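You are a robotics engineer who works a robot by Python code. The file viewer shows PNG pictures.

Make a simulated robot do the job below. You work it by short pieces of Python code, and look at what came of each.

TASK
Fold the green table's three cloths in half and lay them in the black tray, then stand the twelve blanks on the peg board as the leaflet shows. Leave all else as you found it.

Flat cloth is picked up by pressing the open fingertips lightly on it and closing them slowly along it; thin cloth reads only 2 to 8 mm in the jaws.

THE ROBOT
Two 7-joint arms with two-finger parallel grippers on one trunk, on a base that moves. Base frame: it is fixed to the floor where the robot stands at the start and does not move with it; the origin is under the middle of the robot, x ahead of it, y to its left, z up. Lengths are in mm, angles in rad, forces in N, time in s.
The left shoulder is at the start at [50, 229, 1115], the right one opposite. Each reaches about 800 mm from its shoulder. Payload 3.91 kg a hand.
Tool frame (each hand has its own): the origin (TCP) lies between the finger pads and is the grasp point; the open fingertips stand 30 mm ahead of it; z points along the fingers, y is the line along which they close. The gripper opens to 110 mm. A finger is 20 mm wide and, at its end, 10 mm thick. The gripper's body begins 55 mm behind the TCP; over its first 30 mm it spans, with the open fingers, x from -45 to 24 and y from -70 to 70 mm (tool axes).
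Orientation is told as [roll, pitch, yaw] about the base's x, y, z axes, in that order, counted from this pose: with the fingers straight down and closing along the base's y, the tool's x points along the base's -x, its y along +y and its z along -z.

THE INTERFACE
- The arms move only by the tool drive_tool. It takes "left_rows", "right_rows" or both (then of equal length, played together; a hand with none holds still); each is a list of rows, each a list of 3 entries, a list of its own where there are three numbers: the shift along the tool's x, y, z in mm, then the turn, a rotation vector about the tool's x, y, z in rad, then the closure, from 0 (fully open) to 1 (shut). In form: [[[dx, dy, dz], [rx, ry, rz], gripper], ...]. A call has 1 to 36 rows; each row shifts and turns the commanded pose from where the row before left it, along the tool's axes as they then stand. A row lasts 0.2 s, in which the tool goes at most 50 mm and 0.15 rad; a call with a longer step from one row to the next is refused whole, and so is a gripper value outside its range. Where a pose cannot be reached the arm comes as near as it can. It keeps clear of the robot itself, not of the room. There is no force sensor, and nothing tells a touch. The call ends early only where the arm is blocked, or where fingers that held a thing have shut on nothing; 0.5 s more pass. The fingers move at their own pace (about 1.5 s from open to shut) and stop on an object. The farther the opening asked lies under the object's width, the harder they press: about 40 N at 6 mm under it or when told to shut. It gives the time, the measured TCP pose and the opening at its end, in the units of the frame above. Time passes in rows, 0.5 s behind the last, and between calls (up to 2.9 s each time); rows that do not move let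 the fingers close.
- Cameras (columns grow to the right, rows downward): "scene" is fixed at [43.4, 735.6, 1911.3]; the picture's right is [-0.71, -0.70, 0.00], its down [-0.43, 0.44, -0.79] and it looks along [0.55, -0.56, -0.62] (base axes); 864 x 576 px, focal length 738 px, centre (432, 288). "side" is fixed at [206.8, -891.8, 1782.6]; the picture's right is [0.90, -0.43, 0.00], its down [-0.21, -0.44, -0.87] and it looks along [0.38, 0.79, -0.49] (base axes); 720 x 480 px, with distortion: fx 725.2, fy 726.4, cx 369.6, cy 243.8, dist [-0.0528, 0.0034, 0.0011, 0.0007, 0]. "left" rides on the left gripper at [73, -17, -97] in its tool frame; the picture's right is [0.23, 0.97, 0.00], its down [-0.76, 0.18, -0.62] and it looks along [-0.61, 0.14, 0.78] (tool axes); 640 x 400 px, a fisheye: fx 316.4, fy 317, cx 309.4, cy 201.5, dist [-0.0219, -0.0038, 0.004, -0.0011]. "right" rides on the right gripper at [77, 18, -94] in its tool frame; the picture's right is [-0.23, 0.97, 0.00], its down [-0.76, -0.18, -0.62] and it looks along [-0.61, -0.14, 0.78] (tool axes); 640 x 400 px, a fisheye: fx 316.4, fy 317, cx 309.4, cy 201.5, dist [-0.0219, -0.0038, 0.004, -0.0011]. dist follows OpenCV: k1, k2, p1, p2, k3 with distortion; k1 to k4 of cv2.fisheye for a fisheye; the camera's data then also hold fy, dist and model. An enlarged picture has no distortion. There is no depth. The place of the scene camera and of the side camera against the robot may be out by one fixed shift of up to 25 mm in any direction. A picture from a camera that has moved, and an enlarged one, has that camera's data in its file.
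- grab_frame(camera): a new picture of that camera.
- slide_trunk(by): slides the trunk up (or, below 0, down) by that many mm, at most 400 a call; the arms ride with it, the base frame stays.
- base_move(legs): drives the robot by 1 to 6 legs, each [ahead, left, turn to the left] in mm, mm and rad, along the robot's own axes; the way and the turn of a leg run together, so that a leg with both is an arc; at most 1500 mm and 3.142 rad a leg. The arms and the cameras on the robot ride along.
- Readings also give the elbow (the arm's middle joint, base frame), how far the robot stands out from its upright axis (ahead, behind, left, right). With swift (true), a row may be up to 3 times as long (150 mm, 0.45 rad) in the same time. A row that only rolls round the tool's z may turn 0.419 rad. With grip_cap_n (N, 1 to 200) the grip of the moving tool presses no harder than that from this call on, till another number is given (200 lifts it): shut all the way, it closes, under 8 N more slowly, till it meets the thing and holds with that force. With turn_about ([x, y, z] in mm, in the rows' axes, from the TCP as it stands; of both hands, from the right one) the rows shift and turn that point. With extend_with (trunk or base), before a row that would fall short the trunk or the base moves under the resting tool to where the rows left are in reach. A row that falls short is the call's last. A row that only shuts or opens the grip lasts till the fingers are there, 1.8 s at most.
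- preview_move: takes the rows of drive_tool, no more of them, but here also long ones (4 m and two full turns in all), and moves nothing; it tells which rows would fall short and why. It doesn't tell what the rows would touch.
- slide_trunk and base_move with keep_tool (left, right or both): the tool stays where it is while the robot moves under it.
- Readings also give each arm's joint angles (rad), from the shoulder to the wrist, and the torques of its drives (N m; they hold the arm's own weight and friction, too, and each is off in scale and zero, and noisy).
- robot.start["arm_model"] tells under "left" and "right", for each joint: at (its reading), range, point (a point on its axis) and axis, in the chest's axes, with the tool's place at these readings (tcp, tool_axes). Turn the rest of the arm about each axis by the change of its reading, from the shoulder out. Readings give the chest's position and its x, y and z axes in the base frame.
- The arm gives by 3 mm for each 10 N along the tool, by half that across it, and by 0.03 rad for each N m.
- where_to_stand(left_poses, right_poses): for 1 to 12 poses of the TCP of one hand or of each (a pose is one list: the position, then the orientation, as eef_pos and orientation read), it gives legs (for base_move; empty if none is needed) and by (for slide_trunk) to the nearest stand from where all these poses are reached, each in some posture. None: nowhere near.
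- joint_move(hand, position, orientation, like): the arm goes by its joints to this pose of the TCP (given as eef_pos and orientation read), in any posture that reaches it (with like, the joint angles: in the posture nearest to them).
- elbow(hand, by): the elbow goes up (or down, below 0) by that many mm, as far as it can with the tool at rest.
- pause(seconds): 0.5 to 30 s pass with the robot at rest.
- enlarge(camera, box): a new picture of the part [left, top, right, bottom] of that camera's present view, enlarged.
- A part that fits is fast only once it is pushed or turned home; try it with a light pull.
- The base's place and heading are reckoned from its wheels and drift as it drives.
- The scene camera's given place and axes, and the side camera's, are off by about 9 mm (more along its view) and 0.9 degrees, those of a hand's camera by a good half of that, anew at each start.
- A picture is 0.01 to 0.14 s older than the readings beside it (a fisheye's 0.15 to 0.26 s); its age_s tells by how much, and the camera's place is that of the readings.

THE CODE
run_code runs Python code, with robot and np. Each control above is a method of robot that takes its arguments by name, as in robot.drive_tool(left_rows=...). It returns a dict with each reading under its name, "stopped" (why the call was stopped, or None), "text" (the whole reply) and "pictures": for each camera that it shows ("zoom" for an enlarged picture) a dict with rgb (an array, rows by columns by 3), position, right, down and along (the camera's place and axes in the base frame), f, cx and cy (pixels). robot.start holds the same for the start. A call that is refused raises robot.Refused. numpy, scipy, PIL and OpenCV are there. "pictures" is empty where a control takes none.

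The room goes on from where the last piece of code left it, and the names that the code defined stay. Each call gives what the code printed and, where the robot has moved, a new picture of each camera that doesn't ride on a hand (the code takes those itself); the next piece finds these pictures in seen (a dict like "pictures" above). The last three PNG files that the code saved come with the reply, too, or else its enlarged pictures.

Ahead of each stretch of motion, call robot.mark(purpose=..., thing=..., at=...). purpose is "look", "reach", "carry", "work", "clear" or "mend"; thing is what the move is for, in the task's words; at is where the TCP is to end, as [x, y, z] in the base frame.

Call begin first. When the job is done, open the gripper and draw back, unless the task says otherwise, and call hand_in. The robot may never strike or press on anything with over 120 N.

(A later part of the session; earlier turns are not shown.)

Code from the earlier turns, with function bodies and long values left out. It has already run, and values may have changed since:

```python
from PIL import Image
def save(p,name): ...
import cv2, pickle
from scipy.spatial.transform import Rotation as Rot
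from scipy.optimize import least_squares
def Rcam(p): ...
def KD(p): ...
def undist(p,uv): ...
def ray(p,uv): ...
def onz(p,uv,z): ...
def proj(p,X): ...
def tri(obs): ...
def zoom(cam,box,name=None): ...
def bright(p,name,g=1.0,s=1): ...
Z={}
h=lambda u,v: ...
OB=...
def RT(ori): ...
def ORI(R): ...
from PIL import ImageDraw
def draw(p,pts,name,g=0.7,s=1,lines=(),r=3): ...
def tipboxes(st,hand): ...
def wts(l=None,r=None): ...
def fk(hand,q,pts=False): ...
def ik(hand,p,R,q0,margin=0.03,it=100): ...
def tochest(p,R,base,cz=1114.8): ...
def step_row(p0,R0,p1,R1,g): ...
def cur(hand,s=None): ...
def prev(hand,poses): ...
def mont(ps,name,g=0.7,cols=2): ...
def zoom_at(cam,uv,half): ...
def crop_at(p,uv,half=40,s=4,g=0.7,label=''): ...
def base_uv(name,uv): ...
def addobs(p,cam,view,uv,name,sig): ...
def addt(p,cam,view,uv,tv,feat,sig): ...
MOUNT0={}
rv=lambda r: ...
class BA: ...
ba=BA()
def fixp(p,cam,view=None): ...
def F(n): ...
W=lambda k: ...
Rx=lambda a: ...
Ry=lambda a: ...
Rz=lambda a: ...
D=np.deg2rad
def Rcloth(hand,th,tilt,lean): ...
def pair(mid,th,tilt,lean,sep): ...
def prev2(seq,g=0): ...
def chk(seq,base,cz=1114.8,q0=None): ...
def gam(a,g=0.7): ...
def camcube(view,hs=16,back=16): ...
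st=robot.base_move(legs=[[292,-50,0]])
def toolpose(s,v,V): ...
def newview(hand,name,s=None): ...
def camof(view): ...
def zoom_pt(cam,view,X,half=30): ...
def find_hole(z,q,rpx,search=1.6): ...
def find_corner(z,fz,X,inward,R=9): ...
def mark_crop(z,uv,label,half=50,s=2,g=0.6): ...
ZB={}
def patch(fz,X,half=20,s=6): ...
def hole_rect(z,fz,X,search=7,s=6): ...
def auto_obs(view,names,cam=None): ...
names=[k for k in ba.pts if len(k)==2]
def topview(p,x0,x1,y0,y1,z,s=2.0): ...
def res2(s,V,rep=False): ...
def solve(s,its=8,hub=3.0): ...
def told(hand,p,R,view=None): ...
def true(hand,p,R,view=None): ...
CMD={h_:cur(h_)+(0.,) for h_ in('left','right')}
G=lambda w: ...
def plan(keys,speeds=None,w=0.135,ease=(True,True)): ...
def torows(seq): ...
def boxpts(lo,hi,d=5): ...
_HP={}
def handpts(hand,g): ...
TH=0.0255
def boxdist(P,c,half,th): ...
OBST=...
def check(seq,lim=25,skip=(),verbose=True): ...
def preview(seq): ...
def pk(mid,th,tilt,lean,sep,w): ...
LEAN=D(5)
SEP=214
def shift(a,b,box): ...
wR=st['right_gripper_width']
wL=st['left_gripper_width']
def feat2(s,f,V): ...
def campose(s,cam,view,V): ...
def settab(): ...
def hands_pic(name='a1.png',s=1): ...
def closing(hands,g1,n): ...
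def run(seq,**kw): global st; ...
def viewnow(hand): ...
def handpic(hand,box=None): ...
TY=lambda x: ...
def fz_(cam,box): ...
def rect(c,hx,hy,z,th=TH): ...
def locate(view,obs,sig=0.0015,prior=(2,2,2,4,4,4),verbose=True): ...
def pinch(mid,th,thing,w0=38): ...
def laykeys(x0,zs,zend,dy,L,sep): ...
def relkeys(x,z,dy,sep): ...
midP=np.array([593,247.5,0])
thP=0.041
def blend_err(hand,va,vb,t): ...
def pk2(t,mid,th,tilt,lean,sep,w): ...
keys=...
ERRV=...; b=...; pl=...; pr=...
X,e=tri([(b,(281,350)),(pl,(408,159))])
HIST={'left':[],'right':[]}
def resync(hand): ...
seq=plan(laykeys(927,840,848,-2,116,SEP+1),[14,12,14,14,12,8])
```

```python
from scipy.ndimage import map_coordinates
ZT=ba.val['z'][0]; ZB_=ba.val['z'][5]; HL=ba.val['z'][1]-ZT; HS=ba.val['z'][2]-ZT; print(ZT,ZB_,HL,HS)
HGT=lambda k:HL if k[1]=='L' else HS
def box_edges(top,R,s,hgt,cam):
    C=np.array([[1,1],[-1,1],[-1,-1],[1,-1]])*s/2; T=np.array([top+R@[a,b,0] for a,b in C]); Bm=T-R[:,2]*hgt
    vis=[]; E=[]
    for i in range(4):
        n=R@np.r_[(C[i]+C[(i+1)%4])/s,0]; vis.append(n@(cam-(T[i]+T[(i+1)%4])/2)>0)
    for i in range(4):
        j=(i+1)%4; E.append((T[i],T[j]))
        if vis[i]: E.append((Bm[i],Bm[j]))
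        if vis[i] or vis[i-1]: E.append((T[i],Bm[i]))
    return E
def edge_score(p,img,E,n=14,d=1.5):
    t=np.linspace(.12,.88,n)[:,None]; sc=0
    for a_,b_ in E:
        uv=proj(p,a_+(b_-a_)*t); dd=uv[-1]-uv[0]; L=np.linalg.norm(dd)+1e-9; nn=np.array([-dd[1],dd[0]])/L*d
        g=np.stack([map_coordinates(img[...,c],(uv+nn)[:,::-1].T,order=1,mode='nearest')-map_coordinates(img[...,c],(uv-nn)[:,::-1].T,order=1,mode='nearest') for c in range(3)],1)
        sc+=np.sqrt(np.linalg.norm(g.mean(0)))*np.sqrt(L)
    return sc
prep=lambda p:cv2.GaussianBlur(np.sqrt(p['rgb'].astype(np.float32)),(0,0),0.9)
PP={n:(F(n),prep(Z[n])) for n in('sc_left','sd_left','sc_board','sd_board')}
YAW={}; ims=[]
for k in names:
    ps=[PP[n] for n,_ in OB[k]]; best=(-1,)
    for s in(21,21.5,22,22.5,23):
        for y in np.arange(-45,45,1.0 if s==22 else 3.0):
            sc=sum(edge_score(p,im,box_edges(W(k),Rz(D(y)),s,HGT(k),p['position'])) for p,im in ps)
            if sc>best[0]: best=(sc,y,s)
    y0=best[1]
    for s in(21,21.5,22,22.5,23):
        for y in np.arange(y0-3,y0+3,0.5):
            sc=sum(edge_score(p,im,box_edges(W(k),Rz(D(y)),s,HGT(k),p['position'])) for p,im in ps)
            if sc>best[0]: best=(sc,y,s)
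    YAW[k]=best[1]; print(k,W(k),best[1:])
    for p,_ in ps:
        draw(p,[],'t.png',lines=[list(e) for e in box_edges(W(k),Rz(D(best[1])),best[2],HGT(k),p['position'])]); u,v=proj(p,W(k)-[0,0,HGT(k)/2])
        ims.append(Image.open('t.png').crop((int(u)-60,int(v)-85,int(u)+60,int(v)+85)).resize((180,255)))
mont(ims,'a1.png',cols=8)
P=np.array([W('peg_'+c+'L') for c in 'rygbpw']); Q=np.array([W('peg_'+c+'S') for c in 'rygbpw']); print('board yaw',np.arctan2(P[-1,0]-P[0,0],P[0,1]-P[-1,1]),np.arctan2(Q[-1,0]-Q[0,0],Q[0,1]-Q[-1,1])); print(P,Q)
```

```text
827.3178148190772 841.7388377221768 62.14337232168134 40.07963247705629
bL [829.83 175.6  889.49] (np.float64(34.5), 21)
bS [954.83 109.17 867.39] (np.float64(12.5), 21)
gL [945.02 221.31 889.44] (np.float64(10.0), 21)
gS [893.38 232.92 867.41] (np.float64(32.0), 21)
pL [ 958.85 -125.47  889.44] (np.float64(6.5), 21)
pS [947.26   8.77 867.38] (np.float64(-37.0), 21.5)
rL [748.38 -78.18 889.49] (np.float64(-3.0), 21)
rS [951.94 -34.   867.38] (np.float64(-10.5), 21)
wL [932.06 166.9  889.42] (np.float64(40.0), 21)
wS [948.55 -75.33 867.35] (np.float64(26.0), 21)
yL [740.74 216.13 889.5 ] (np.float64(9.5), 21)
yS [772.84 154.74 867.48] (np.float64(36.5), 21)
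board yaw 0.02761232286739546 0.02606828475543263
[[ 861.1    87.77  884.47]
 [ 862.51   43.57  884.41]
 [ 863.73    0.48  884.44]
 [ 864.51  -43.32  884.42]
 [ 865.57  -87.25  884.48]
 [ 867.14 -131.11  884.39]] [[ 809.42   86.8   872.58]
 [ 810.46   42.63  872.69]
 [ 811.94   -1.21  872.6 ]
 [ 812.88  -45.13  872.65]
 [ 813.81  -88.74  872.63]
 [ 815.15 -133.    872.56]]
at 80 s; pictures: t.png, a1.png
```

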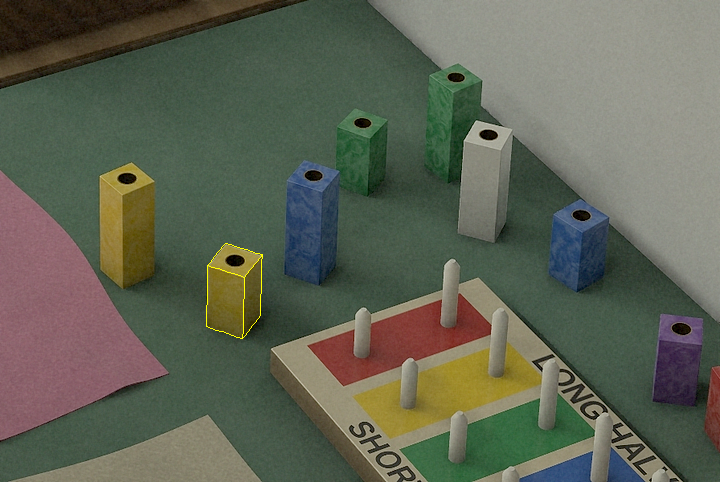

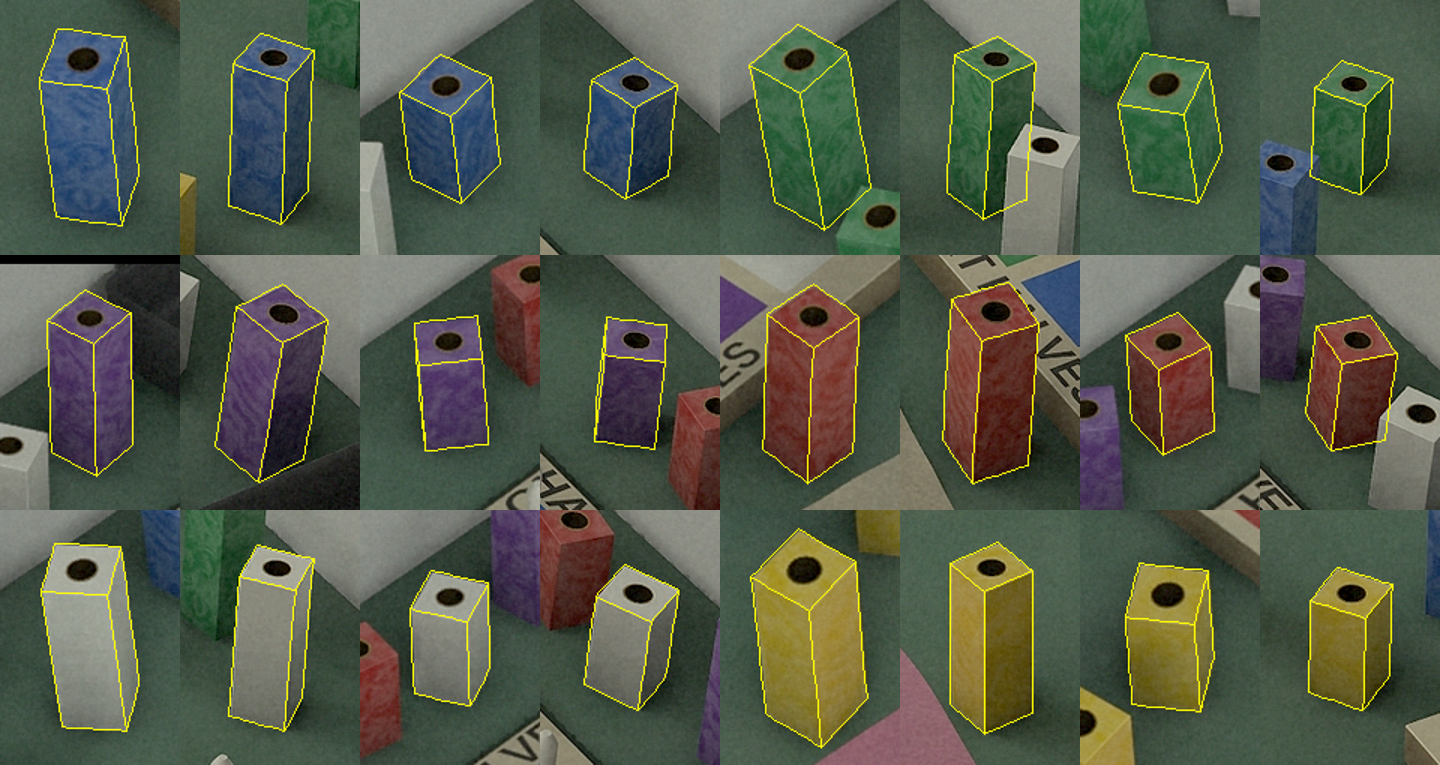

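```python
SB=21.0; THB=0.0268
# regular peg grid
g0=np.mean([W('peg_'+k) for k in names],0)
def fitgrid(x): return np.concatenate([(np.array([x[0],x[1],0])+Rz(x[2])@[(0.5 if k[1]=='L' else -0.5)*x[3],(2.5-'rygbpw'.index(k[0]))*x[4],0]-W('peg_'+k))[:2] for k in names])
GR=least_squares(fitgrid,[g0[0],g0[1],THB,52,44]); print(GR.x*[1,1,1000,1,1],np.abs(GR.fun).max()); GR=GR.x; THB=GR[2]
def PEG(k): return np.array([GR[0],GR[1],ZB_])+Rz(GR[2])@[(0.5 if k[1]=='L' else -0.5)*GR[3],(2.5-'rygbpw'.index(k[0]))*GR[4],0]
def Rb(yaw,t): return Rz(yaw)@Ry(-t)@RT([0,0,0])
def grasp(top,yaw,t,depth=12):
    R=Rb(yaw,t); return np.array(top,float)-[0,0,depth]-17*R[:,2],R
for k in names:
    OBST[k]=(W(k)-[0,0,HGT(k)/2],[10.5,10.5,HGT(k)/2],D(YAW[k]))
    X=PEG(k); zt=ba.val['z'][3 if k[1]=='L' else 4]; OBST['peg_'+k]=([X[0],X[1],(zt+ZB_)/2],[4,4,(zt-ZB_)/2],THB)
OBST['board']=([835,-23,(ZT+ZB_)/2],[63,135,7.2],THB)
ORDER=['rL','yL','gL','bL','pL','wL','rS','yS','gS','bS','pS','wS']
def obst_at(i):
    O={k:v for k,v in OBST.items()}
    for k in ORDER[:i]: O[k]=(PEG(k)+[0,0,HGT(k)/2],[10.5,10.5,HGT(k)/2],THB)
    return O
def evalpose(hand,p,R,w,O,skip,base=(293.6,-49.6,0),q0=None):
    q,e,er=ik(hand,*tochest(p,R,base,1113.5),q0 if q0 is not None else [1.7,0.5,-1.7,1.2,-1.55,1.1,-2.2])
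    P=handpts(hand,G(w))@R.T+p
    d=min((boxdist(P,np.array(c),np.array(hf),th),k) for k,(c,hf,th) in O.items() if k not in skip)
    return q,e+er*200,d
for i,k in enumerate(ORDER):
    O=obst_at(i); print('==',k,W(k),YAW[k])
    for hand in('left','right'):
        for yaw in(YAW[k]-90,YAW[k],YAW[k]+90):
            if abs(yaw)>85: continue
            for t in(10,20,30,38):
                q,e,d=evalpose(hand,*grasp(W(k),D(yaw),D(t)),34,O,[k])
                q2,e2,d2=evalpose(hand,*grasp(PEG(k)+[0,0,HGT(k)],THB,D(t)),29,O,[k,'peg_'+k])
                if e<1 and e2<1 and q[3]>0.3: print('  ',hand,yaw,t,'pick j2,j4,j7',q[[1,3,6]],'clr %.0f %s'%d,'| place',q2[[1,3,6]],'clr %.0f %s'%d2)
```

```text
[838.18 -22.38  26.27  51.84  43.84] 0.46568709922139817
== rL [748.38 -78.18 889.49] -3.0
   left -3.0 10 pick j2,j4,j7 [ 0.16  1.62 -1.72] clr 27 board | place [ 0.48  1.41 -2.18] clr 15 peg_yL
   left -3.0 20 pick j2,j4,j7 [ 0.17  1.75 -1.54] clr 28 board | place [ 0.54  1.58 -2.01] clr 15 peg_yL
   left -3.0 30 pick j2,j4,j7 [ 0.16  1.86 -1.36] clr 29 board | place [ 0.58  1.73 -1.81] clr 15 peg_yL
   left -3.0 38 pick j2,j4,j7 [ 0.14  1.93 -1.23] clr 29 board | place [ 0.6   1.82 -1.65] clr 15 peg_yL
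   right -3.0 20 pick j2,j4,j7 [ 0.33  1.87 -1.47] clr 28 board | place [-0.3   0.8  -2.01] clr 15 peg_yL
   right -3.0 30 pick j2,j4,j7 [ 0.31  1.98 -1.3 ] clr 29 board | place [-0.25  1.01 -1.79] clr 15 peg_yL
   right -3.0 38 pick j2,j4,j7 [ 0.29  2.04 -1.17] clr 29 board | place [-0.23  1.13 -1.61] clr 15 peg_yL
== yL [740.74 216.13 889.5 ] 9.5
   left 9.5 10 pick j2,j4,j7 [ 1.04  2.   -2.  ] clr 28 yS | place [ 0.37  1.35 -2.13] clr 3 rL
   left 9.5 20 pick j2,j4,j7 [ 1.08  2.13 -1.85] clr 28 yS | place [ 0.42  1.52 -1.95] clr 3 rL
   left 9.5 30 pick j2,j4,j7 [ 1.12  2.24 -1.69] clr 27 yS | place [ 0.45  1.67 -1.75] clr 3 rL
   left 9.5 38 pick j2,j4,j7 [ 1.14  2.32 -1.56] clr 27 yS | place [ 0.47  1.76 -1.58] clr 3 rL
== gL [945.02 221.31 889.44] 10.0
   left 10.0 10 pick j2,j4,j7 [ 0.49  0.89 -2.56] clr 8 wL | place [ 0.25  1.26 -2.1 ] clr 3 yL
   left 10.0 20 pick j2,j4,j7 [ 0.6   1.15 -2.37] clr 6 wL | place [ 0.3   1.44 -1.91] clr 3 yL
   left 10.0 30 pick j2,j4,j7 [ 0.68  1.34 -2.15] clr 5 wL | place [ 0.32  1.59 -1.7 ] clr 3 yL
   left 10.0 38 pick j2,j4,j7 [ 0.72  1.46 -1.95] clr 5 wL | place [ 0.33  1.68 -1.54] clr 3 yL
== bL [829.83 175.6  889.49] 34.5
   left 34.5 10 pick j2,j4,j7 [ 0.69  1.58 -1.65] clr 36 table | place [ 0.11  1.14 -2.08] clr 3 gL
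   left 34.5 20 pick j2,j4,j7 [ 0.69  1.7  -1.47] clr 35 table | place [ 0.17  1.33 -1.89] clr 3 gL
   left 34.5 30 pick j2,j4,j7 [ 0.67  1.8  -1.3 ] clr 34 table | place [ 0.19  1.48 -1.68] clr 3 gL
   left 34.5 38 pick j2,j4,j7 [ 0.65  1.87 -1.17] clr 34 table | place [ 0.2   1.58 -1.52] clr 3 gL
   right 34.5 30 pick j2,j4,j7 [-0.35  0.91 -2.36] clr 34 table | place [ 0.17  1.47 -1.73] clr 3 gL
   right 34.5 38 pick j2,j4,j7 [-0.28  1.07 -2.14] clr 34 table | place [ 0.18  1.57 -1.56] clr 3 gL
== pL [ 958.85 -125.47  889.44] 6.5
   left 6.5 30 pick j2,j4,j7 [-0.35  0.42 -2.13] clr 9 trayL | place [ 0.05  1.36 -1.68] clr 3 bL
   left 6.5 38 pick j2,j4,j7 [-0.26  0.68 -1.87] clr 10 trayL | place [ 0.06  1.46 -1.52] clr 3 bL
   right 6.5 10 pick j2,j4,j7 [ 0.    0.53 -2.73] clr 10 trayL | place [ 0.21  1.22 -2.15] clr 3 bL
   right 6.5 20 pick j2,j4,j7 [ 0.18  0.91 -2.47] clr 9 trayL | place [ 0.27  1.41 -1.97] clr 3 bL
   right 6.5 30 pick j2,j4,j7 [ 0.27  1.14 -2.24] clr 9 trayL | place [ 0.3   1.56 -1.76] clr 3 bL
   right 6.5 38 pick j2,j4,j7 [ 0.32  1.28 -2.02] clr 10 trayL | place [ 0.32  1.66 -1.59] clr 3 bL
== wL [932.06 166.9  889.42] 40.0
   left 40.0 10 pick j2,j4,j7 [ 0.38  0.93 -1.88] clr 23 bS | place [-0.19  0.79 -2.13] clr 3 pL
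   left 40.0 20 pick j2,j4,j7 [ 0.41  1.11 -1.69] clr 22 bS | place [-0.12  1.03 -1.92] clr 3 pL
   left 40.0 30 pick j2,j4,j7 [ 0.42  1.25 -1.5 ] clr 13 yL | place [-0.08  1.2  -1.7 ] clr 3 pL
   left 40.0 38 pick j2,j4,j7 [ 0.41  1.33 -1.36] clr 0 yL | place [-0.08  1.31 -1.54] clr 3 pL
== rS [951.94 -34.   867.38] -10.5
   left -10.5 20 pick j2,j4,j7 [ 0.02  0.79 -2.5 ] clr -3 pS | place [ 0.61  1.81 -1.83] clr 11 peg_yS
   left -10.5 30 pick j2,j4,j7 [ 0.13  1.05 -2.24] clr -3 pS | place [ 0.64  1.93 -1.64] clr 11 peg_yS
   left -10.5 38 pick j2,j4,j7 [ 0.18  1.19 -2.02] clr -4 pS | place [ 0.65  2.01 -1.49] clr 11 peg_yS
   right -10.5 20 pick j2,j4,j7 [-0.2   0.51 -2.18] clr -3 pS | place [-0.22  1.11 -1.77] clr 11 peg_yS
   right -10.5 30 pick j2,j4,j7 [-0.1   0.81 -1.89] clr -3 pS | place [-0.2   1.26 -1.57] clr 11 peg_yS
   right -10.5 38 pick j2,j4,j7 [-0.07  0.95 -1.68] clr -4 pS | place [-0.21  1.35 -1.42] clr 11 peg_yS
== yS [772.84 154.74 867.48] 36.5
   left 36.5 10 pick j2,j4,j7 [ 0.74  1.82 -1.4 ] clr 14 table | place [ 0.45  1.6  -1.95] clr 3 rS
   left 36.5 20 pick j2,j4,j7 [ 0.71  1.92 -1.23] clr 13 table | place [ 0.48  1.75 -1.76] clr 3 rS
   left 36.5 30 pick j2,j4,j7 [ 0.67  1.99 -1.07] clr 12 table | place [ 0.5   1.87 -1.57] clr 3 rS
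   left 36.5 38 pick j2,j4,j7 [ 0.62  2.03 -0.96] clr 12 table | place [ 0.5   1.95 -1.42] clr 3 rS
   right 36.5 20 pick j2,j4,j7 [-0.29  1.08 -2.33] clr 13 table | place [-0.07  1.29 -1.74] clr 3 rS
   right 36.5 30 pick j2,j4,j7 [-0.22  1.28 -2.1 ] clr 12 table | place [-0.06  1.43 -1.54] clr 3 rS
   right 36.5 38 pick j2,j4,j7 [-0.18  1.39 -1.89] clr 12 table | place [-0.07  1.51 -1.38] clr 3 rS
== gS [893.38 232.92 867.41] 32.0
   left 32.0 10 pick j2,j4,j7 [ 0.64  1.22 -1.99] clr 14 table | place [ 0.32  1.52 -1.9 ] clr 3 yS
   left 32.0 20 pick j2,j4,j7 [ 0.68  1.39 -1.79] clr 12 table | place [ 0.35  1.67 -1.72] clr 3 yS
   left 32.0 30 pick j2,j4,j7 [ 0.7   1.53 -1.58] clr 12 table | place [ 0.36  1.79 -1.52] clr 3 yS
   left 32.0 38 pick j2,j4,j7 [ 0.7   1.61 -1.42] clr 12 table | place [ 0.35  1.87 -1.37] clr 3 yS
== bS [954.83 109.17 867.39] 12.5
   left 12.5 10 pick j2,j4,j7 [ 0.22  0.73 -2.39] clr 14 table | place [ 0.19  1.41 -1.88] clr 3 gS
   left 12.5 20 pick j2,j4,j7 [ 0.32  1.02 -2.16] clr 12 table | place [ 0.21  1.56 -1.69] clr 3 gS
   left 12.5 30 pick j2,j4,j7 [ 0.38  1.21 -1.91] clr 5 yL | place [ 0.22  1.69 -1.49] clr 3 gS
   left 12.5 38 pick j2,j4,j7 [ 0.4   1.33 -1.71] clr -3 rS | place [ 0.21  1.76 -1.34] clr 3 gS
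== pS [947.26   8.77 867.38] -37.0
   left -37.0 30 pick j2,j4,j7 [ 0.34  1.12 -2.96] clr 0 rL | place [ 0.08  1.57 -1.49] clr 3 bS
   left -37.0 38 pick j2,j4,j7 [ 0.42  1.24 -2.86] clr -7 gL | place [ 0.08  1.64 -1.34] clr 3 bS
   left 53.0 20 pick j2,j4,j7 [-0.23  0.32 -1.62] clr 11 gL | place [ 0.08  1.44 -1.68] clr 3 bS
   left 53.0 30 pick j2,j4,j7 [-0.22  0.47 -1.45] clr -3 pL | place [ 0.08  1.57 -1.49] clr 3 bS
   left 53.0 38 pick j2,j4,j7 [-0.25  0.5  -1.36] clr -7 wL | place [ 0.08  1.64 -1.34] clr 3 bS
== wS [948.55 -75.33 867.35] 26.0
   left 26.0 30 pick j2,j4,j7 [-0.28  0.54 -1.74] clr 2 bL | place [-0.05  1.42 -1.5 ] clr 3 pS
   left 26.0 38 pick j2,j4,j7 [-0.25  0.68 -1.56] clr -7 bL | place [-0.06  1.5  -1.35] clr 3 pS
   right 26.0 20 pick j2,j4,j7 [ 0.11  0.86 -2.81] clr 12 bL | place [ 0.46  1.72 -1.82] clr 3 pS
   right 26.0 30 pick j2,j4,j7 [ 0.23  1.1  -2.61] clr 2 bL | place [ 0.48  1.85 -1.62] clr 3 pS
   right 26.0 38 pick j2,j4,j7 [ 0.3   1.23 -2.42] clr -7 bL | place [ 0.49  1.93 -1.47] clr 3 pS
at 80 s; pictures: none, as the robot has not moved
```

```python
pb=[F('sc_board'),F('sd_board'),fixp(ZB['L1a'],'left','L1'),fixp(ZB['R1a'],'right','R1')]
def boardview(p,s=3):
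    a=np.arange(75,-75,-1/s); b=np.arange(150,-150,-1/s); A_,B_=np.meshgrid(a,b,indexing='ij')
    X=np.c_[A_.ravel(),B_.ravel(),np.zeros(A_.size)]@Rz(THB).T+[GR[0],GR[1],ZB_]
    uv=proj(p,X).reshape(A_.shape+(2,)).astype(np.float32); return gam(cv2.remap(p['rgb'],uv[...,0],uv[...,1],cv2.INTER_LINEAR))
mont([boardview(p) for p in pb],'a1.png')
# finger profile
for n,v,hand,pts in(('L2_f1','L2','left',[(113,364),(197,362),(280,215),(0,530)]),('R2_f2','R2','right',[(468,344),(390,343),(330,215),(620,580)])):
    p=fixp(Z[n],hand,v); tp,tR=ba.toolpose(v,ba.val); o,d=ray(p,pts); o=tR.T@(o-tp); d=d@tR
    for x in(8,10): print(n,x,(o+d*((x-o[0])/d[:,0])[:,None])[:,1:].round(1).tolist())
print(wL/2,wR/2)
```

```text
L2_f1 8 [[-47.0, 3.8], [-42.3, 6.2], [-42.5, 29.6], [-47.2, -15.6]]
L2_f1 10 [[-46.0, 0.6], [-41.5, 2.9], [-41.6, 25.6], [-46.2, -18.2]]
R2_f2 8 [[46.0, 4.0], [41.1, 6.3], [41.6, 28.6], [46.6, -25.4]]
R2_f2 10 [[45.1, 0.7], [40.4, 2.9], [40.8, 24.5], [45.7, -27.9]]
31.7 30.65
at 80 s; pictures: a1.png
```

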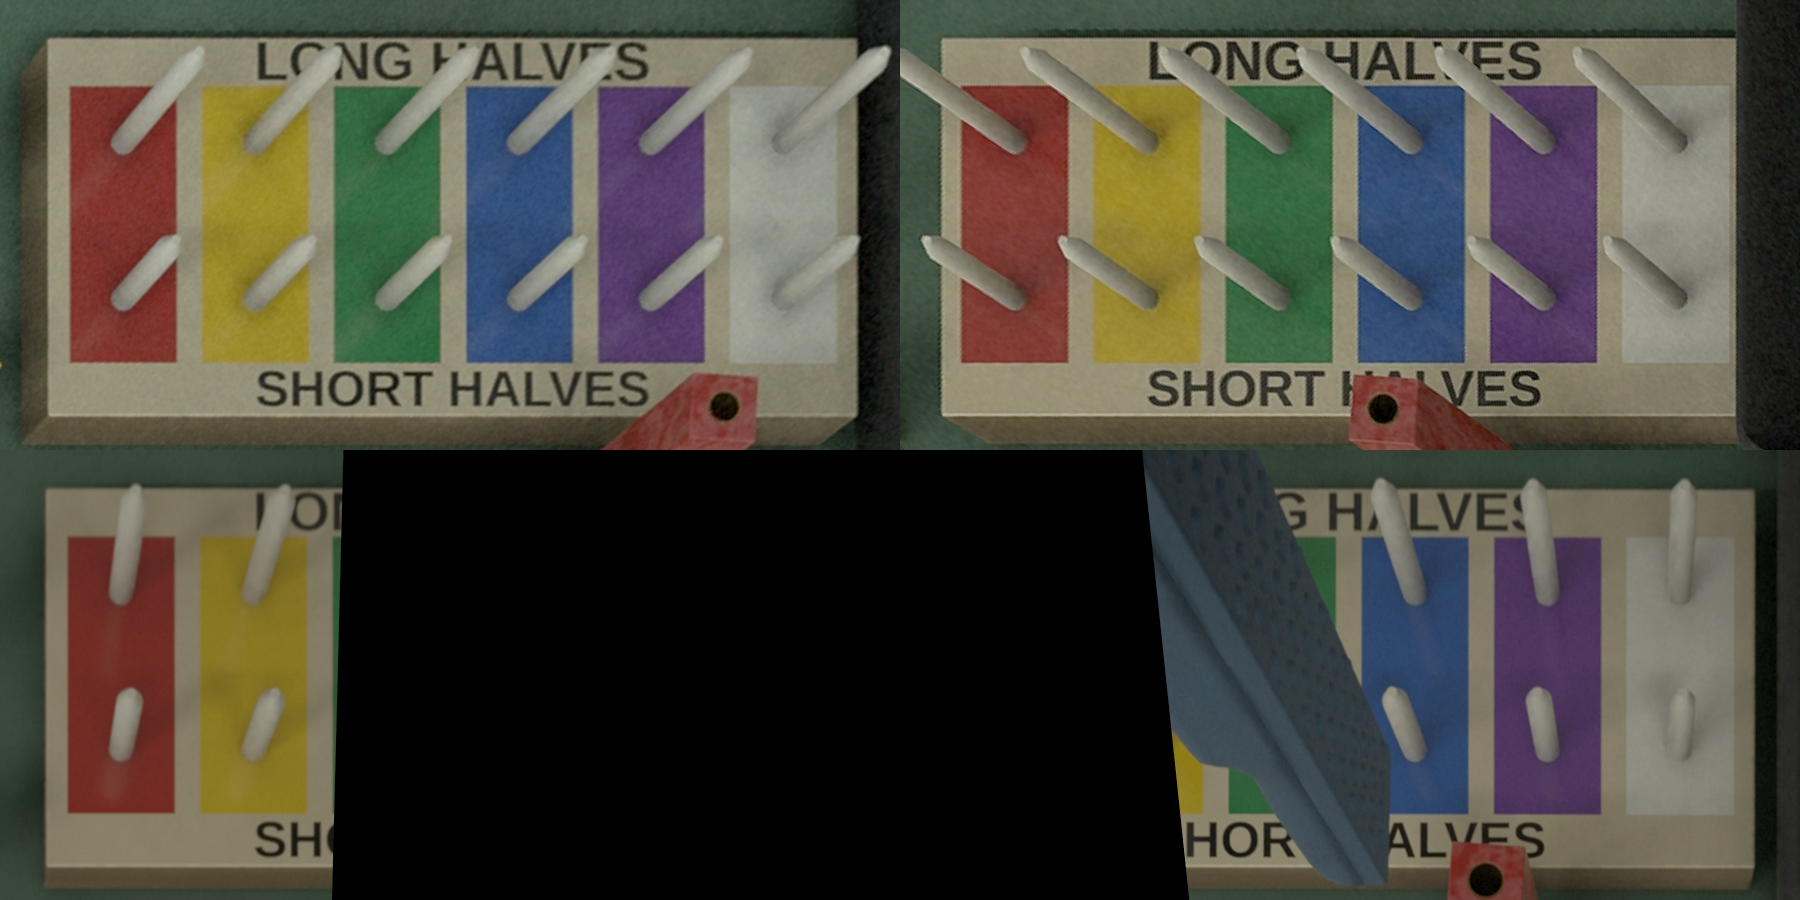

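```python
def seg_samples(a,b,step=4.,m=2.):
    L=np.linalg.norm(b-a); n=max(2,int((L-2*m)/step)+1); t=np.linspace(m/L,1-m/L,n)[:,None]
    return a+(b-a)*t, np.tile((b-a)/L,(n,1))
def board_samples(B,cam,pegs=True):
    "B: cx,cy,th(mrad),z,pitch,rows,hx,hy,r"
    Q=Rz(B[2]*1e-3); c=np.array([B[0],B[1],B[3]]); X=[];T=[];I=[]
    for i,col in enumerate('rygbpw'):
        y=(2.5-i)*B[4]; C=[c+Q@[sx*B[6],y+sy*B[7],0] for sx,sy in[(1,1),(-1,1),(-1,-1),(1,-1)]]
        for j in range(4):
            n=(20,8)[j%2]; t=np.linspace(.07,.93,n)[:,None]; a_,b_=C[j],C[(j+1)%4]
            X.append(a_+(b_-a_)*t); T.append(np.tile((b_-a_)/np.linalg.norm(b_-a_),(n,1))); I+=['patch_'+col]*n
        if pegs:
            for sx,kk,hh in((.5,'L',33),(-.5,'S',21)):
                o=c+Q@[sx*B[5],y,0]; v=(cam-o)[:2]; d=np.linalg.norm(v); a0=np.arctan2(v[1],v[0]); da=np.arccos(min(.99,B[8]/d))
                for s in(-1,1):
                    n=int(hh/3); P=o+B[8]*np.array([np.cos(a0+s*da),np.sin(a0+s*da),0])+np.linspace(2,hh,n)[:,None]*[0,0,1]
                    X.append(P); T.append(np.tile([0,0,1.],(n,1))); I+=['peg_'+col+kk]*n
    return np.concatenate(X),np.concatenate(T),np.array(I)
def blank_samples(top,R,hgt,cam,s=None,n=(6,12)):
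    s=s or SB; X=[];T=[]
    for a_,b_ in box_edges(top,R,s,hgt,cam):
        L=np.linalg.norm(b_-a_); m=n[1] if L>30 else n[0]; t=np.linspace(.12,.88,m)[:,None]
        X.append(a_+(b_-a_)*t); T.append(np.tile((b_-a_)/L,(m,1)))
    return np.concatenate(X),np.concatenate(T)
def blocked(cam,X,boxes,skipid=None):
    "boxes: (id,centre,half,R)"
    out=np.zeros(len(X),bool)
    for bid,c,hf,R in boxes:
        o=R.T@(cam-c); d=(X-cam)@R; d[np.abs(d)<1e-9]=1e-9; hf=np.array(hf,float)
        t1=(-hf-o)/d; t2=(hf-o)/d; tn=np.minimum(t1,t2).max(1); tf=np.maximum(t1,t2).min(1)
        hit=(tn<tf)&(tf>0)&(tn<1)
        if skipid is not None: hit&=skipid!=bid
        out|=hit
    return out
def handboxes(tp,tR,w):
    B=[('h',tp+tR@[0,0,-100],[24.5,66,46],tR)]
    for s in(-1,1):
        B+=[('f',tp+tR@[0,s*(w/2+5.2),17],[11,6.4,14],tR),('f',tp+tR@[0,s*(w/2+8),-25],[11,9.2,30.5],tR)]
    return B
def worldboxes(O,grow=1.0):
    return [(k,np.array(c,float),np.array(hf,float)+grow,Rz(th)) for k,(c,hf,th) in O.items() if len(k)==2 or k.startswith(('peg','tray','board'))]
def find_edges(p,img,X,T,rng_mm,thr=0.10):
    uv=proj(p,X); tv=proj(p,X+T*0.5)-uv; tv/=np.linalg.norm(tv,axis=1)[:,None]+1e-9; nv=np.c_[-tv[:,1],tv[:,0]]
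    c=(X-p['position'])@Rcam(p).T; ppm=p['f']/np.maximum(c[:,2],1); R=np.maximum(rng_mm*ppm,2.5); M=int(min(60,np.ceil(np.median(R)*1.5)))+1
    H,Wd=img.shape[:2]; s=np.arange(-M,M+1.)
    ok=(c[:,2]>10)&(uv[:,0]>6)&(uv[:,0]<Wd-6)&(uv[:,1]>6)&(uv[:,1]<H-6)
    prof=0
    for dt in(-2,0,2):
        P=uv[:,None]+nv[:,None]*s[None,:,None]+tv[:,None]*dt
        prof=prof+cv2.remap(img,P[...,0].astype(np.float32),P[...,1].astype(np.float32),cv2.INTER_LINEAR,borderMode=cv2.BORDER_REPLICATE)/3
    g=np.linalg.norm(np.gradient(prof,axis=1),axis=2); gw=g*np.exp(-0.5*(s[None]/R[:,None])**2)*(np.abs(s[None])<R[:,None]*1.3)
    k=np.clip(gw.argmax(1),1,len(s)-2); i=np.arange(len(X))
    for _ in range(2):
        k=np.clip(k+(g[i,k+1]>g[i,k])*1-(g[i,k-1]>g[i,k])*1,1,len(s)-2)
    a_,b_,c_=g[i,k-1],g[i,k],g[i,k+1]; off=s[k]+np.clip(0.5*(a_-c_)/np.minimum(a_-2*b_+c_,-1e-6),-1,1)
    ok&=b_>thr
    return uv+nv*off[:,None],nv,ppm,ok
BM=np.array([GR[0],GR[1],THB*1e3,843.4,44,52,46,17.65,4.0])
pis=[(p,prep(p)) for p in pb]
hb={2:handboxes(*ba.toolpose('L1',ba.val),110),3:handboxes(*ba.toolpose('R1',ba.val),110)}
Ob={k:v for k,v in OBST.items() if k!='board'}
for rng in(2.0,1.0,0.7):
    M=[]
    for j,(p,im) in enumerate(pis):
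        X,T,I=board_samples(BM,p['position']); e,nv,ppm,ok=find_edges(p,im,X,T,rng)
        ok&=~blocked(p['position'],X,worldboxes(Ob)+hb.get(j,[]),I); M.append((p,e,nv,ppm,ok))
    f=lambda B:np.concatenate([(((proj(p,board_samples(B,p['position'])[0])-e)*nv).sum(1)/ppm)[ok] for p,e,nv,ppm,ok in M])
    s=least_squares(f,BM,loss='cauchy',f_scale=0.2); BM=s.x; print(BM,len(s.fun),np.median(np.abs(s.fun)))
```

```text
[838.66 -22.24  25.95 843.38  43.96  52.06  47.32  17.71   4.05] 1395 0.08687381151501637
[838.66 -22.24  26.01 843.38  43.96  52.07  47.33  17.71   4.06] 1393 0.07877769177576417
[838.66 -22.24  26.02 843.38  43.96  52.07  47.33  17.7    4.06] 1393 0.07834995167034765
at 80 s; pictures: none, as the robot has not moved
```

```python
def board_samples(B,cam,pegs=True):
    Q=Rz(B[2]*1e-3); c=np.array([B[0],B[1],B[3]]); X=[];T=[];I=[]
    for i,col in enumerate('rygbpw'):
        y=(2.5-i)*B[4]; C=[c+Q@[B[9]+sx*B[6],B[10]+y+sy*B[7],0] for sx,sy in[(1,1),(-1,1),(-1,-1),(1,-1)]]
        for j in range(4):
            n=(20,8)[j%2]; t=np.linspace(.07,.93,n)[:,None]; a_,b_=C[j],C[(j+1)%4]
            X.append(a_+(b_-a_)*t); T.append(np.tile((b_-a_)/np.linalg.norm(b_-a_),(n,1))); I+=['patch_'+col]*n
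        if pegs:
            for sx,kk,hh in((.5,'L',33),(-.5,'S',21)):
                o=c+Q@[sx*B[5],y,0]; v=(cam-o)[:2]; d=np.linalg.norm(v); a0=np.arctan2(v[1],v[0]); da=np.arccos(min(.99,B[8]/d))
                for s in(-1,1):
                    n=int(hh/3); P=o+B[8]*np.array([np.cos(a0+s*da),np.sin(a0+s*da),0])+np.linspace(2,hh,n)[:,None]*[0,0,1]
                    X.append(P); T.append(np.tile([0,0,1.],(n,1))); I+=['peg_'+col+kk]*n
    return np.concatenate(X),np.concatenate(T),np.array(I)
BM=np.r_[BM[:6],46,BM[7:9],-1.3,0]
for rng in(1.5,1.0,0.7):
    M=[]
    for j,(p,im) in enumerate(pis):
        X,T,I=board_samples(BM,p['position']); e,nv,ppm,ok=find_edges(p,im,X,T,rng)
        ok&=~blocked(p['position'],X,worldboxes(Ob)+hb.get(j,[]),I); M.append((p,e,nv,ppm,ok))
    f=lambda B:np.concatenate([(((proj(p,board_samples(B,p['position'])[0])-e)*nv).sum(1)/ppm)[ok] for p,e,nv,ppm,ok in M])
    s=least_squares(f,BM,loss='cauchy',f_scale=0.2); BM=s.x; print(BM,len(s.fun),np.median(np.abs(s.fun)))
ZB_=BM[3]; THB=BM[2]*1e-3
def PEG(k): return np.array([BM[0],BM[1],BM[3]])+Rz(THB)@[(0.5 if k[1]=='L' else -0.5)*BM[5],(2.5-'rygbpw'.index(k[0]))*BM[4],0]
PEGH={'L':ba.val['z'][3]-ZB_,'S':ba.val['z'][4]-ZB_}; print(PEGH)
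for k in names:
    X=PEG(k); OBST['peg_'+k]=(X+[0,0,PEGH[k[1]]/2],[4,4,PEGH[k[1]]/2],THB)
OBST['board']=([BM[0]-1.3,BM[1],(ZT+ZB_)/2],[63,135,(ZB_-ZT)/2],THB)
OBST['cloths']=([880,-306,842],[90,130,13],TH)
def handpts(hand,g):
    w=round((1-g)*110/2,1)
    if (hand,w) not in _HP:
        s=-1 if hand=='left' else 1; P=[boxpts([-24,-max(62,w+20),-110],[24,max(62,w+20),-55]),boxpts([-47,-35,-150],[-20,35,-70]),boxpts([-45,-45,-235],[45,45,-110],8),boxpts([35,s*12-10,-135],[70,s*12+10,-105])]
        mp,mR=MOUNT0[hand]; P.append(boxpts([-15,-15,-28],[15,15,2])@mR.T+mp+ba.val['c_'+hand][:3]+(np.array([0,0,5]) if hand=='right' else 0))
        for t in(-1,1):
            for z0,z1,th in((5,30,10.5),(-40,5,15.5),(-55,-40,20)):
                P.append(boxpts([-10,min(t*w,t*(w+th)),z0],[10,max(t*w,t*(w+th)),z1],2.5))
        _HP[hand,w]=np.concatenate(P)
    return _HP[hand,w]
_HP={}
def bk(hand,top,yaw,t,w,depth=12,off=(0,0,0)):
    p,R=grasp(top,yaw,t,depth); return {hand:told(hand,p+np.array(off,float),R)+(G(w),)}
TILT=D(20)
rel=relkeys(809,848,-2,SEP+1)
park=told('right',np.array([725,-400,985.]),Rb(D(-25),TILT))+(G(34),)
k1={'left':told('left',np.array([722,-150,972.]),Rb(D(50),TILT))+(G(36),),'right':told('right',np.array([728,-408,975.]),Rb(D(-60),TILT))+(G(34),)}
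k2={**bk('left',W('rL'),D(YAW['rL']),TILT,36,off=(0,0,48)),'right':park}
seq=plan(rel+[k1,k2],[2.5,6,14,30,42,42],ease=(False,True))
check(seq,30); preview(seq)
print([round((1-P['left'][2])*110) for P in seq])
```

```text
[838.68 -22.24  26.06 843.41  43.96  52.06  45.99  17.71   4.05  -1.4    0.02] 1404 0.07462202224429726
[838.68 -22.25  26.04 843.41  43.96  52.06  45.97  17.71   4.06  -1.43   0.03] 1406 0.07389974431189315
[838.68 -22.25  26.04 843.42  43.96  52.06  45.97  17.71   4.06  -1.43   0.03] 1406 0.07337640593948232
{'L': np.float64(41.021260729252276), 'S': np.float64(29.203662093095772)}
22 rows; near: {'left table': (14.8, 0), 'left trayN': (6.9, 4), 'left trayL': (21.0, 0), 'left cloths': (-10.3, 0), 'right table': (14.8, 0), 'right trayN': (6.9, 4), 'right trayR': (17.1, 0), 'right cloths': (-10.2, 0), 'hands': (1.1, 12), 'left rL': (21.7, 21)}
every row is in reach
[7, 12, 18, 22, 26, 30, 35, 36, 36, 36, 36, 36, 36, 36, 36, 36, 36, 36, 36, 36, 36, 36]
at 80 s; pictures: scene, side
```

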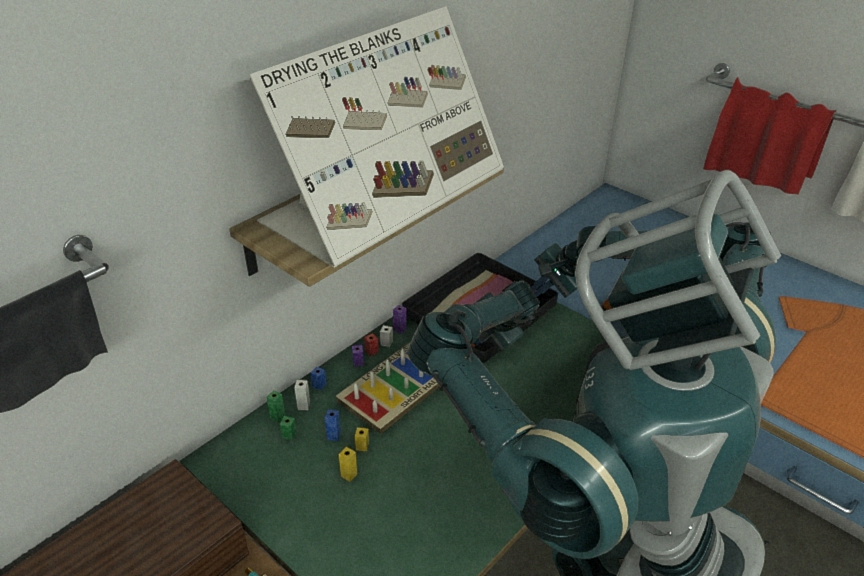

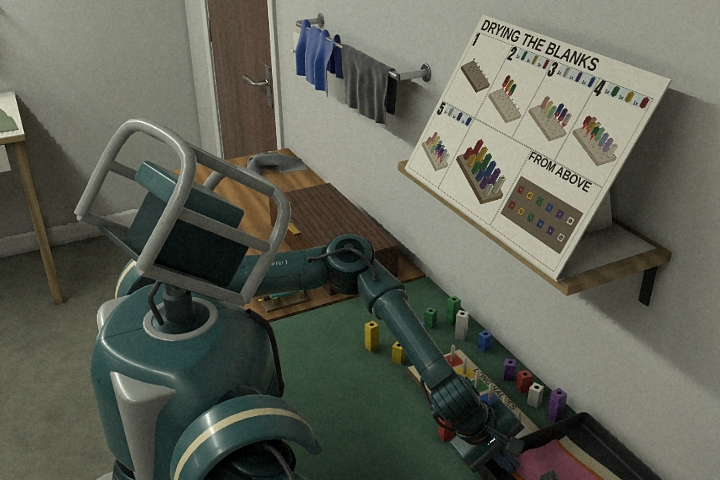

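```python
rel=[pk([a,TY(a)-2,z],TH,D(t),LEAN,SEP+1,w) for a,z,t,w in[(807,852,32,11),(800,860,32,19),(788,882,29,26),(765,925,20,32)]]
park=told('right',np.array([730,-430,985.]),Rb(D(-20),D(12)))+(G(34),)
k1={'left':told('left',np.array([735,-135,968.]),Rx(D(-4))@Ry(-D(17))@Rb(D(55),0))+(G(36),),'right':told('right',np.array([738,-426,975.]),Rx(D(4))@Ry(-D(15))@Rb(D(-62),0))+(G(34),)}
k2={**bk('left',W('rL'),D(YAW['rL']),TILT,36,off=(0,0,50)),'right':park}
seq=plan(rel+[k1,k2],[2.5,6,14,30,42,42],ease=(False,True))
wv=check(seq,30)
if wv.get('hands',(99,))[0]>25 and wv['left trayN'][0]>9 and preview(seq):
    n=8
    robot.mark(purpose='clear',thing='pink cloth',at=seq[n-1]['left'][0].round(0).tolist()); run(seq[:n])
    robot.mark(purpose='reach',thing='long red blank',at=seq[-1]['left'][0].round(0).tolist()); run(seq[n:])
    for h_ in CMD: print(resync(h_))
    hands_pic();
    A=fz_('scene',[390,230,570,380]); bright(A,'a2.png',0.6)
    B=fz_('side',[480,380,680,480]); bright(B,'a3.png',0.6)
```

```text
20 rows; near: {'left table': (14.8, 0), 'left trayN': (11.0, 2), 'left trayL': (21.0, 0), 'left cloths': (-10.0, 0), 'right table': (14.8, 0), 'right trayN': (11.0, 2), 'right trayR': (17.1, 0), 'right cloths': (-9.9, 0), 'left rL': (23.6, 19)}
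every row is in reach
left at [ 746.2 -185.5  961.8] lag [ 2.31  2.45 -0.87] [10. -2. 10.] w 35.2 tq [12.05, 0.95, 4.2, -2.83, -0.14, -0.16, 0.0]
right at [ 751.  -425.6  961.9] lag [ 0.69  1.76 -0.18] [-2. -5. -2.] w 31.8 tq [7.73, 0.79, 5.73, -1.07, -0.14, -0.47, 0.0]
t 82.3 chest [293.6, -49.8, 1113.3]
left at [744.4 -75.3 945. ] lag [1.28 2.46 0.24] [8. 1. 4.] w 35.2 tq [12.09, 0.88, 4.34, -2.06, -0.13, -0.19, 0.02]
right at [ 731.9 -432.6  982.4] lag [ 0.31  1.43 -0.58] [ 7. -2. -8.] w 34.8 tq [8.74, 0.12, 5.14, -1.16, -0.18, -0.12, -0.1]
t 85.2 chest [293.6, -49.6, 1113.1]
[ 0.86  1.69  0.38  5.2  -0.49 -1.98]
[ 0.17  1.26 -0.49  4.07 -1.83 -5.46]
at 85 s; pictures: scene, side, a1.png, a2.png, a3.png
```

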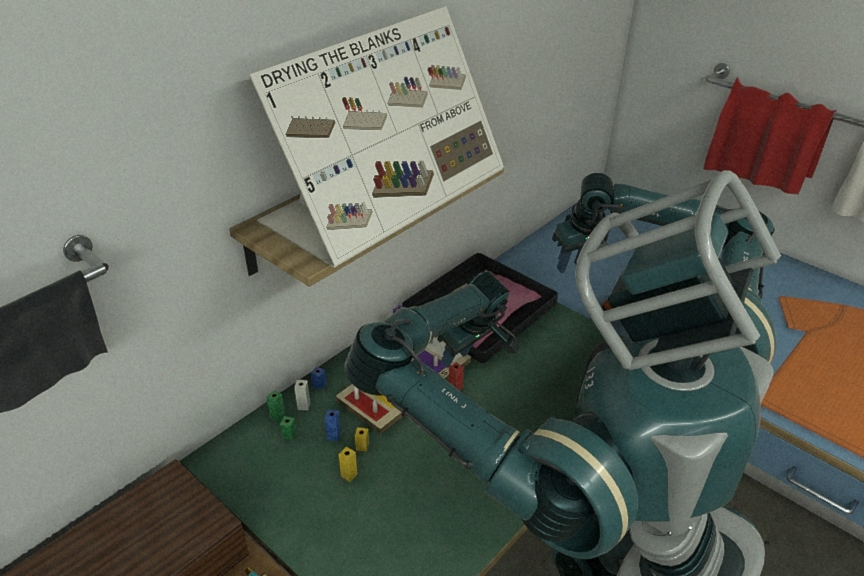

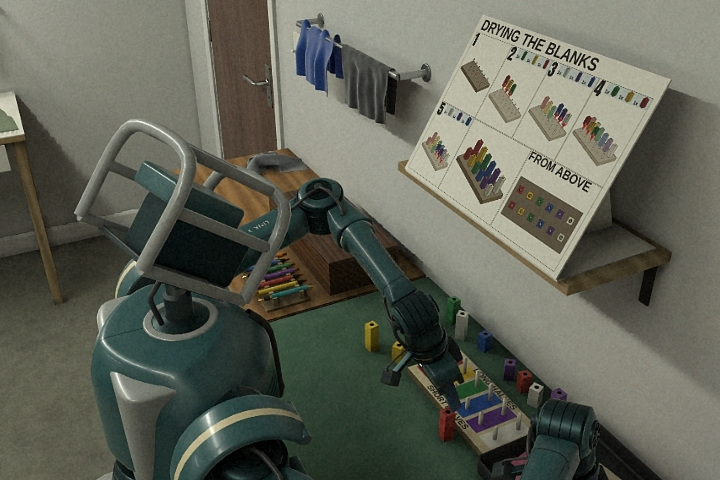

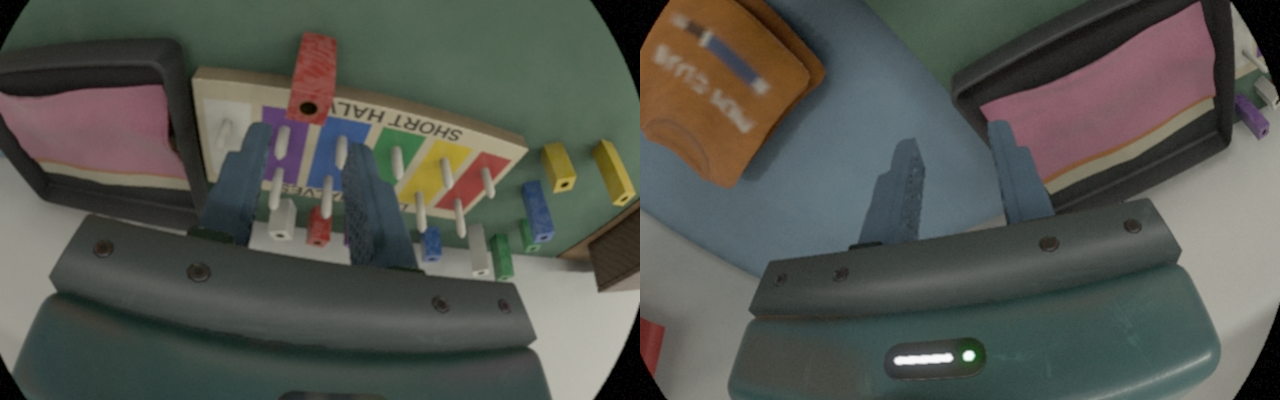

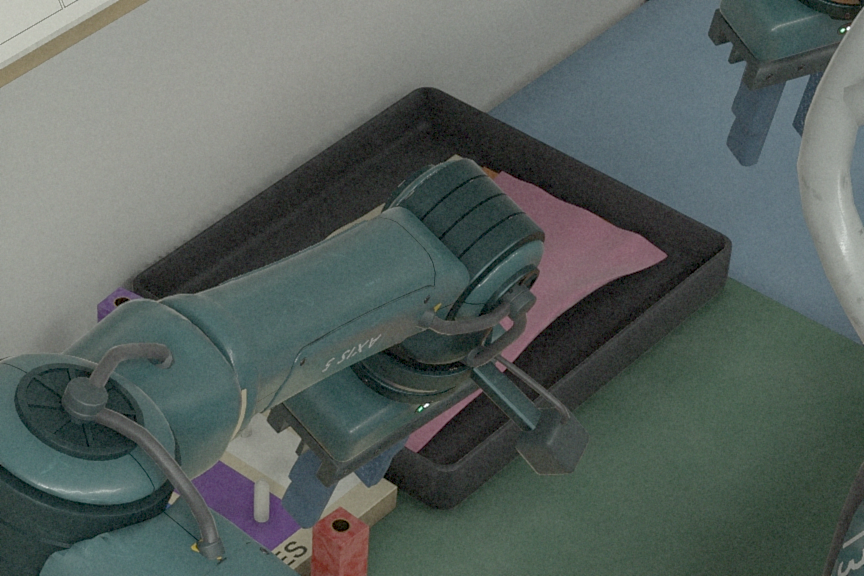

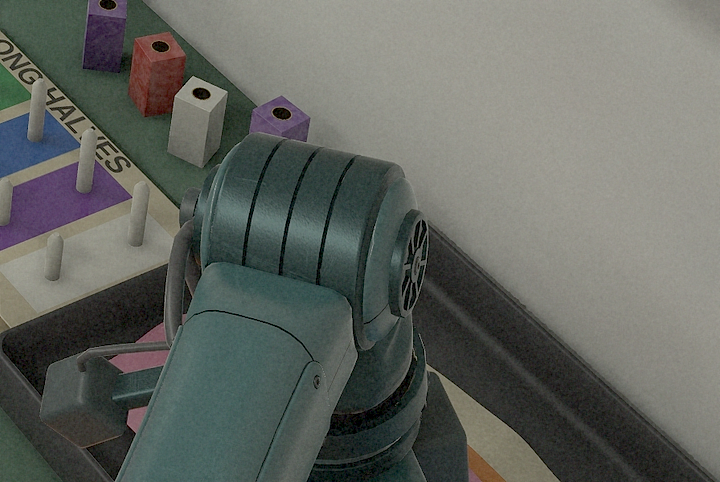

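```python
STATE={k:(W(k).copy(),D(YAW[k])) for k in names}   # top centre, yaw of each standing blank
def sync_obst():
    for k in names:
        if k in STATE: OBST[k]=(STATE[k][0]-[0,0,HGT(k)/2],[10.5,10.5,HGT(k)/2],STATE[k][1])
        else: OBST.pop(k,None)
def shoot(hand,boxes=None):
    boxes=boxes or [[215,0,415,200],[40,20,250,230],[390,40,600,250]]
    zs=[zoom(hand,b) for b in boxes]; return [(z,prep(z)) for z in zs]
def world_samples(cam):
    X,T,I=board_samples(BM,cam); Xs=[X];Ts=[T];Is=[I]
    for k,(top,yaw) in STATE.items():
        x,t=blank_samples(top,Rz(yaw),HGT(k),cam); Xs.append(x);Ts.append(t);Is.append(np.array([k]*len(x)))
    return np.concatenate(Xs),np.concatenate(Ts),np.concatenate(Is)
def overlay(p,Xs,E=None,g=0.65):
    im=Image.fromarray(gam(p['rgb'],g)); d=ImageDraw.Draw(im)
    for X,col in Xs:
        if len(X):
            for u,v in proj(p,X): d.ellipse([u-1,v-1,u+1,v+1],fill=col)
    return im
def localize(hand,shots,held=None,init=None,rngs=(3.5,2.0,1.0,0.6),verbose=True):
    v=viewnow(hand); w=st[hand+'_gripper_width']
    if init is not None: ba.val['v_'+v]=np.array(init,float)
    e0=ba.val['v_'+v].copy(); V=ba.val; fit=lambda z:fixp(z,hand,v)
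    for rng in rngs:
        tp,tR=ba.toolpose(v,V); cam=fit(shots[0][0])['position']; X,T,I=world_samples(cam)
        bx=worldboxes(OBST)+handboxes(tp,tR,w)
        if held is not None: bx.append(('held',tp+tR@(held[0]-held[1][:,2]*held[2]/2),[12,12,held[2]/2+1.5],tR@held[1]))
        I2=np.where(np.char.startswith(I,'patch'),'board',I); vis=~blocked(cam,X,[b for b in bx if b[0]!='board'],I)&~(blocked(cam,X,[b for b in bx if b[0]=='board'])&(X[:,2]<ZB_-1))
        X,T,I=X[vis],T[vis],I[vis]; M=[]
        for z,im in shots:
            e,nv,ppm,ok=find_edges(fit(z),im,X,T,rng); M.append((z,X[ok],e[ok],nv[ok],ppm[ok],I[ok]))
        def f(x):
            V['v_'+v]=x
            return np.concatenate([((proj(fit(z),Xo)-e)*nv).sum(1)/ppm for z,Xo,e,nv,ppm,_ in M if len(Xo)]+[(x-e0)/[3,3,3,6,6,6]*0.3])
        s=least_squares(f,V['v_'+v],loss='cauchy',f_scale=max(0.15,rng/4)); f(s.x)
    ERRV[hand]=v; r=s.fun[:-6]
    if verbose: print(v,'err',s.x,'n',len(r),'med %.2f'%np.median(np.abs(r)),'in %.2f'%np.mean(np.abs(r)<0.3))
    return v,M,np.median(np.abs(r))
def fit_blank(shots,hand,v,top,R,hgt,dof,rngs=(2.5,1.2,0.6),prior=(2,2,2,60,60,60),others=True,name=None):
    "refine a blank's pose (world frame) in this view"
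    fit=lambda z:fixp(z,hand,v); cam=fit(shots[0][0])['position']; tp,tR=ba.toolpose(v,ba.val); dof=np.array(dof,float); x=np.zeros(6)
    bx=handboxes(tp,tR,st[hand+'_gripper_width'])+([b for b in worldboxes(OBST) if b[0]!=name and b[0]!='board'] if others else [])
    X0,T0=blank_samples(top,R,hgt,cam,n=(10,24)); c0=top-R[:,2]*12
    tr=lambda x:((X0-c0)@rv(x[3:]*1e-3).T+c0+x[:3],T0@rv(x[3:]*1e-3).T)
    for rng in rngs:
        X,T=tr(x*dof); vis=~blocked(cam,X,bx); M=[]
        for z,im in shots:
            e,nv,ppm,ok=find_edges(fit(z),im,X,T,rng); ok&=vis; M.append((fit(z),ok,e,nv,ppm))
        f=lambda x:np.concatenate([(((proj(p,tr(x*dof)[0])-e)*nv).sum(1)/ppm)[ok] for p,ok,e,nv,ppm in M]+[x/prior*0.2])
        s=least_squares(f,x,loss='cauchy',f_scale=max(0.12,rng/5)); x=s.x
    x=x*dof; Q=rv(x[3:]*1e-3); r=s.fun[:-6]
    return Q@(top-c0)+c0+x[:3],Q@R,x,(len(r),round(float(np.median(np.abs(r))),2)),tr(x)[0][vis]
sh=shoot('left'); v,M,med=localize('left',sh)
top,R,x,q,Xb=fit_blank(sh,'left',v,STATE['rL'][0],Rz(STATE['rL'][1]),HL,[1,1,0,0,0,1],name='rL'); print(x,q)
mont([overlay(fixp(z,'left',v),[(Xo,(0,255,255)),(Xb,(255,255,0))]) for z,Xo,*_ in M],'a1.png',cols=3)
pr=handpic('right',[300,0,600,220]); Image.fromarray(gam(topview(pr,740,1020,-470,-140,843,2.5),.6)).save('a2.png')
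```

```text
L21 err [-0.22 -0.28 -3.45 -7.68 -2.18 11.59] n 869 med 0.13 in 0.73
[ 0.19  0.06 -0.    0.    0.   10.37] (132, 0.08)
at 85 s; pictures: a1.png, a2.png
```

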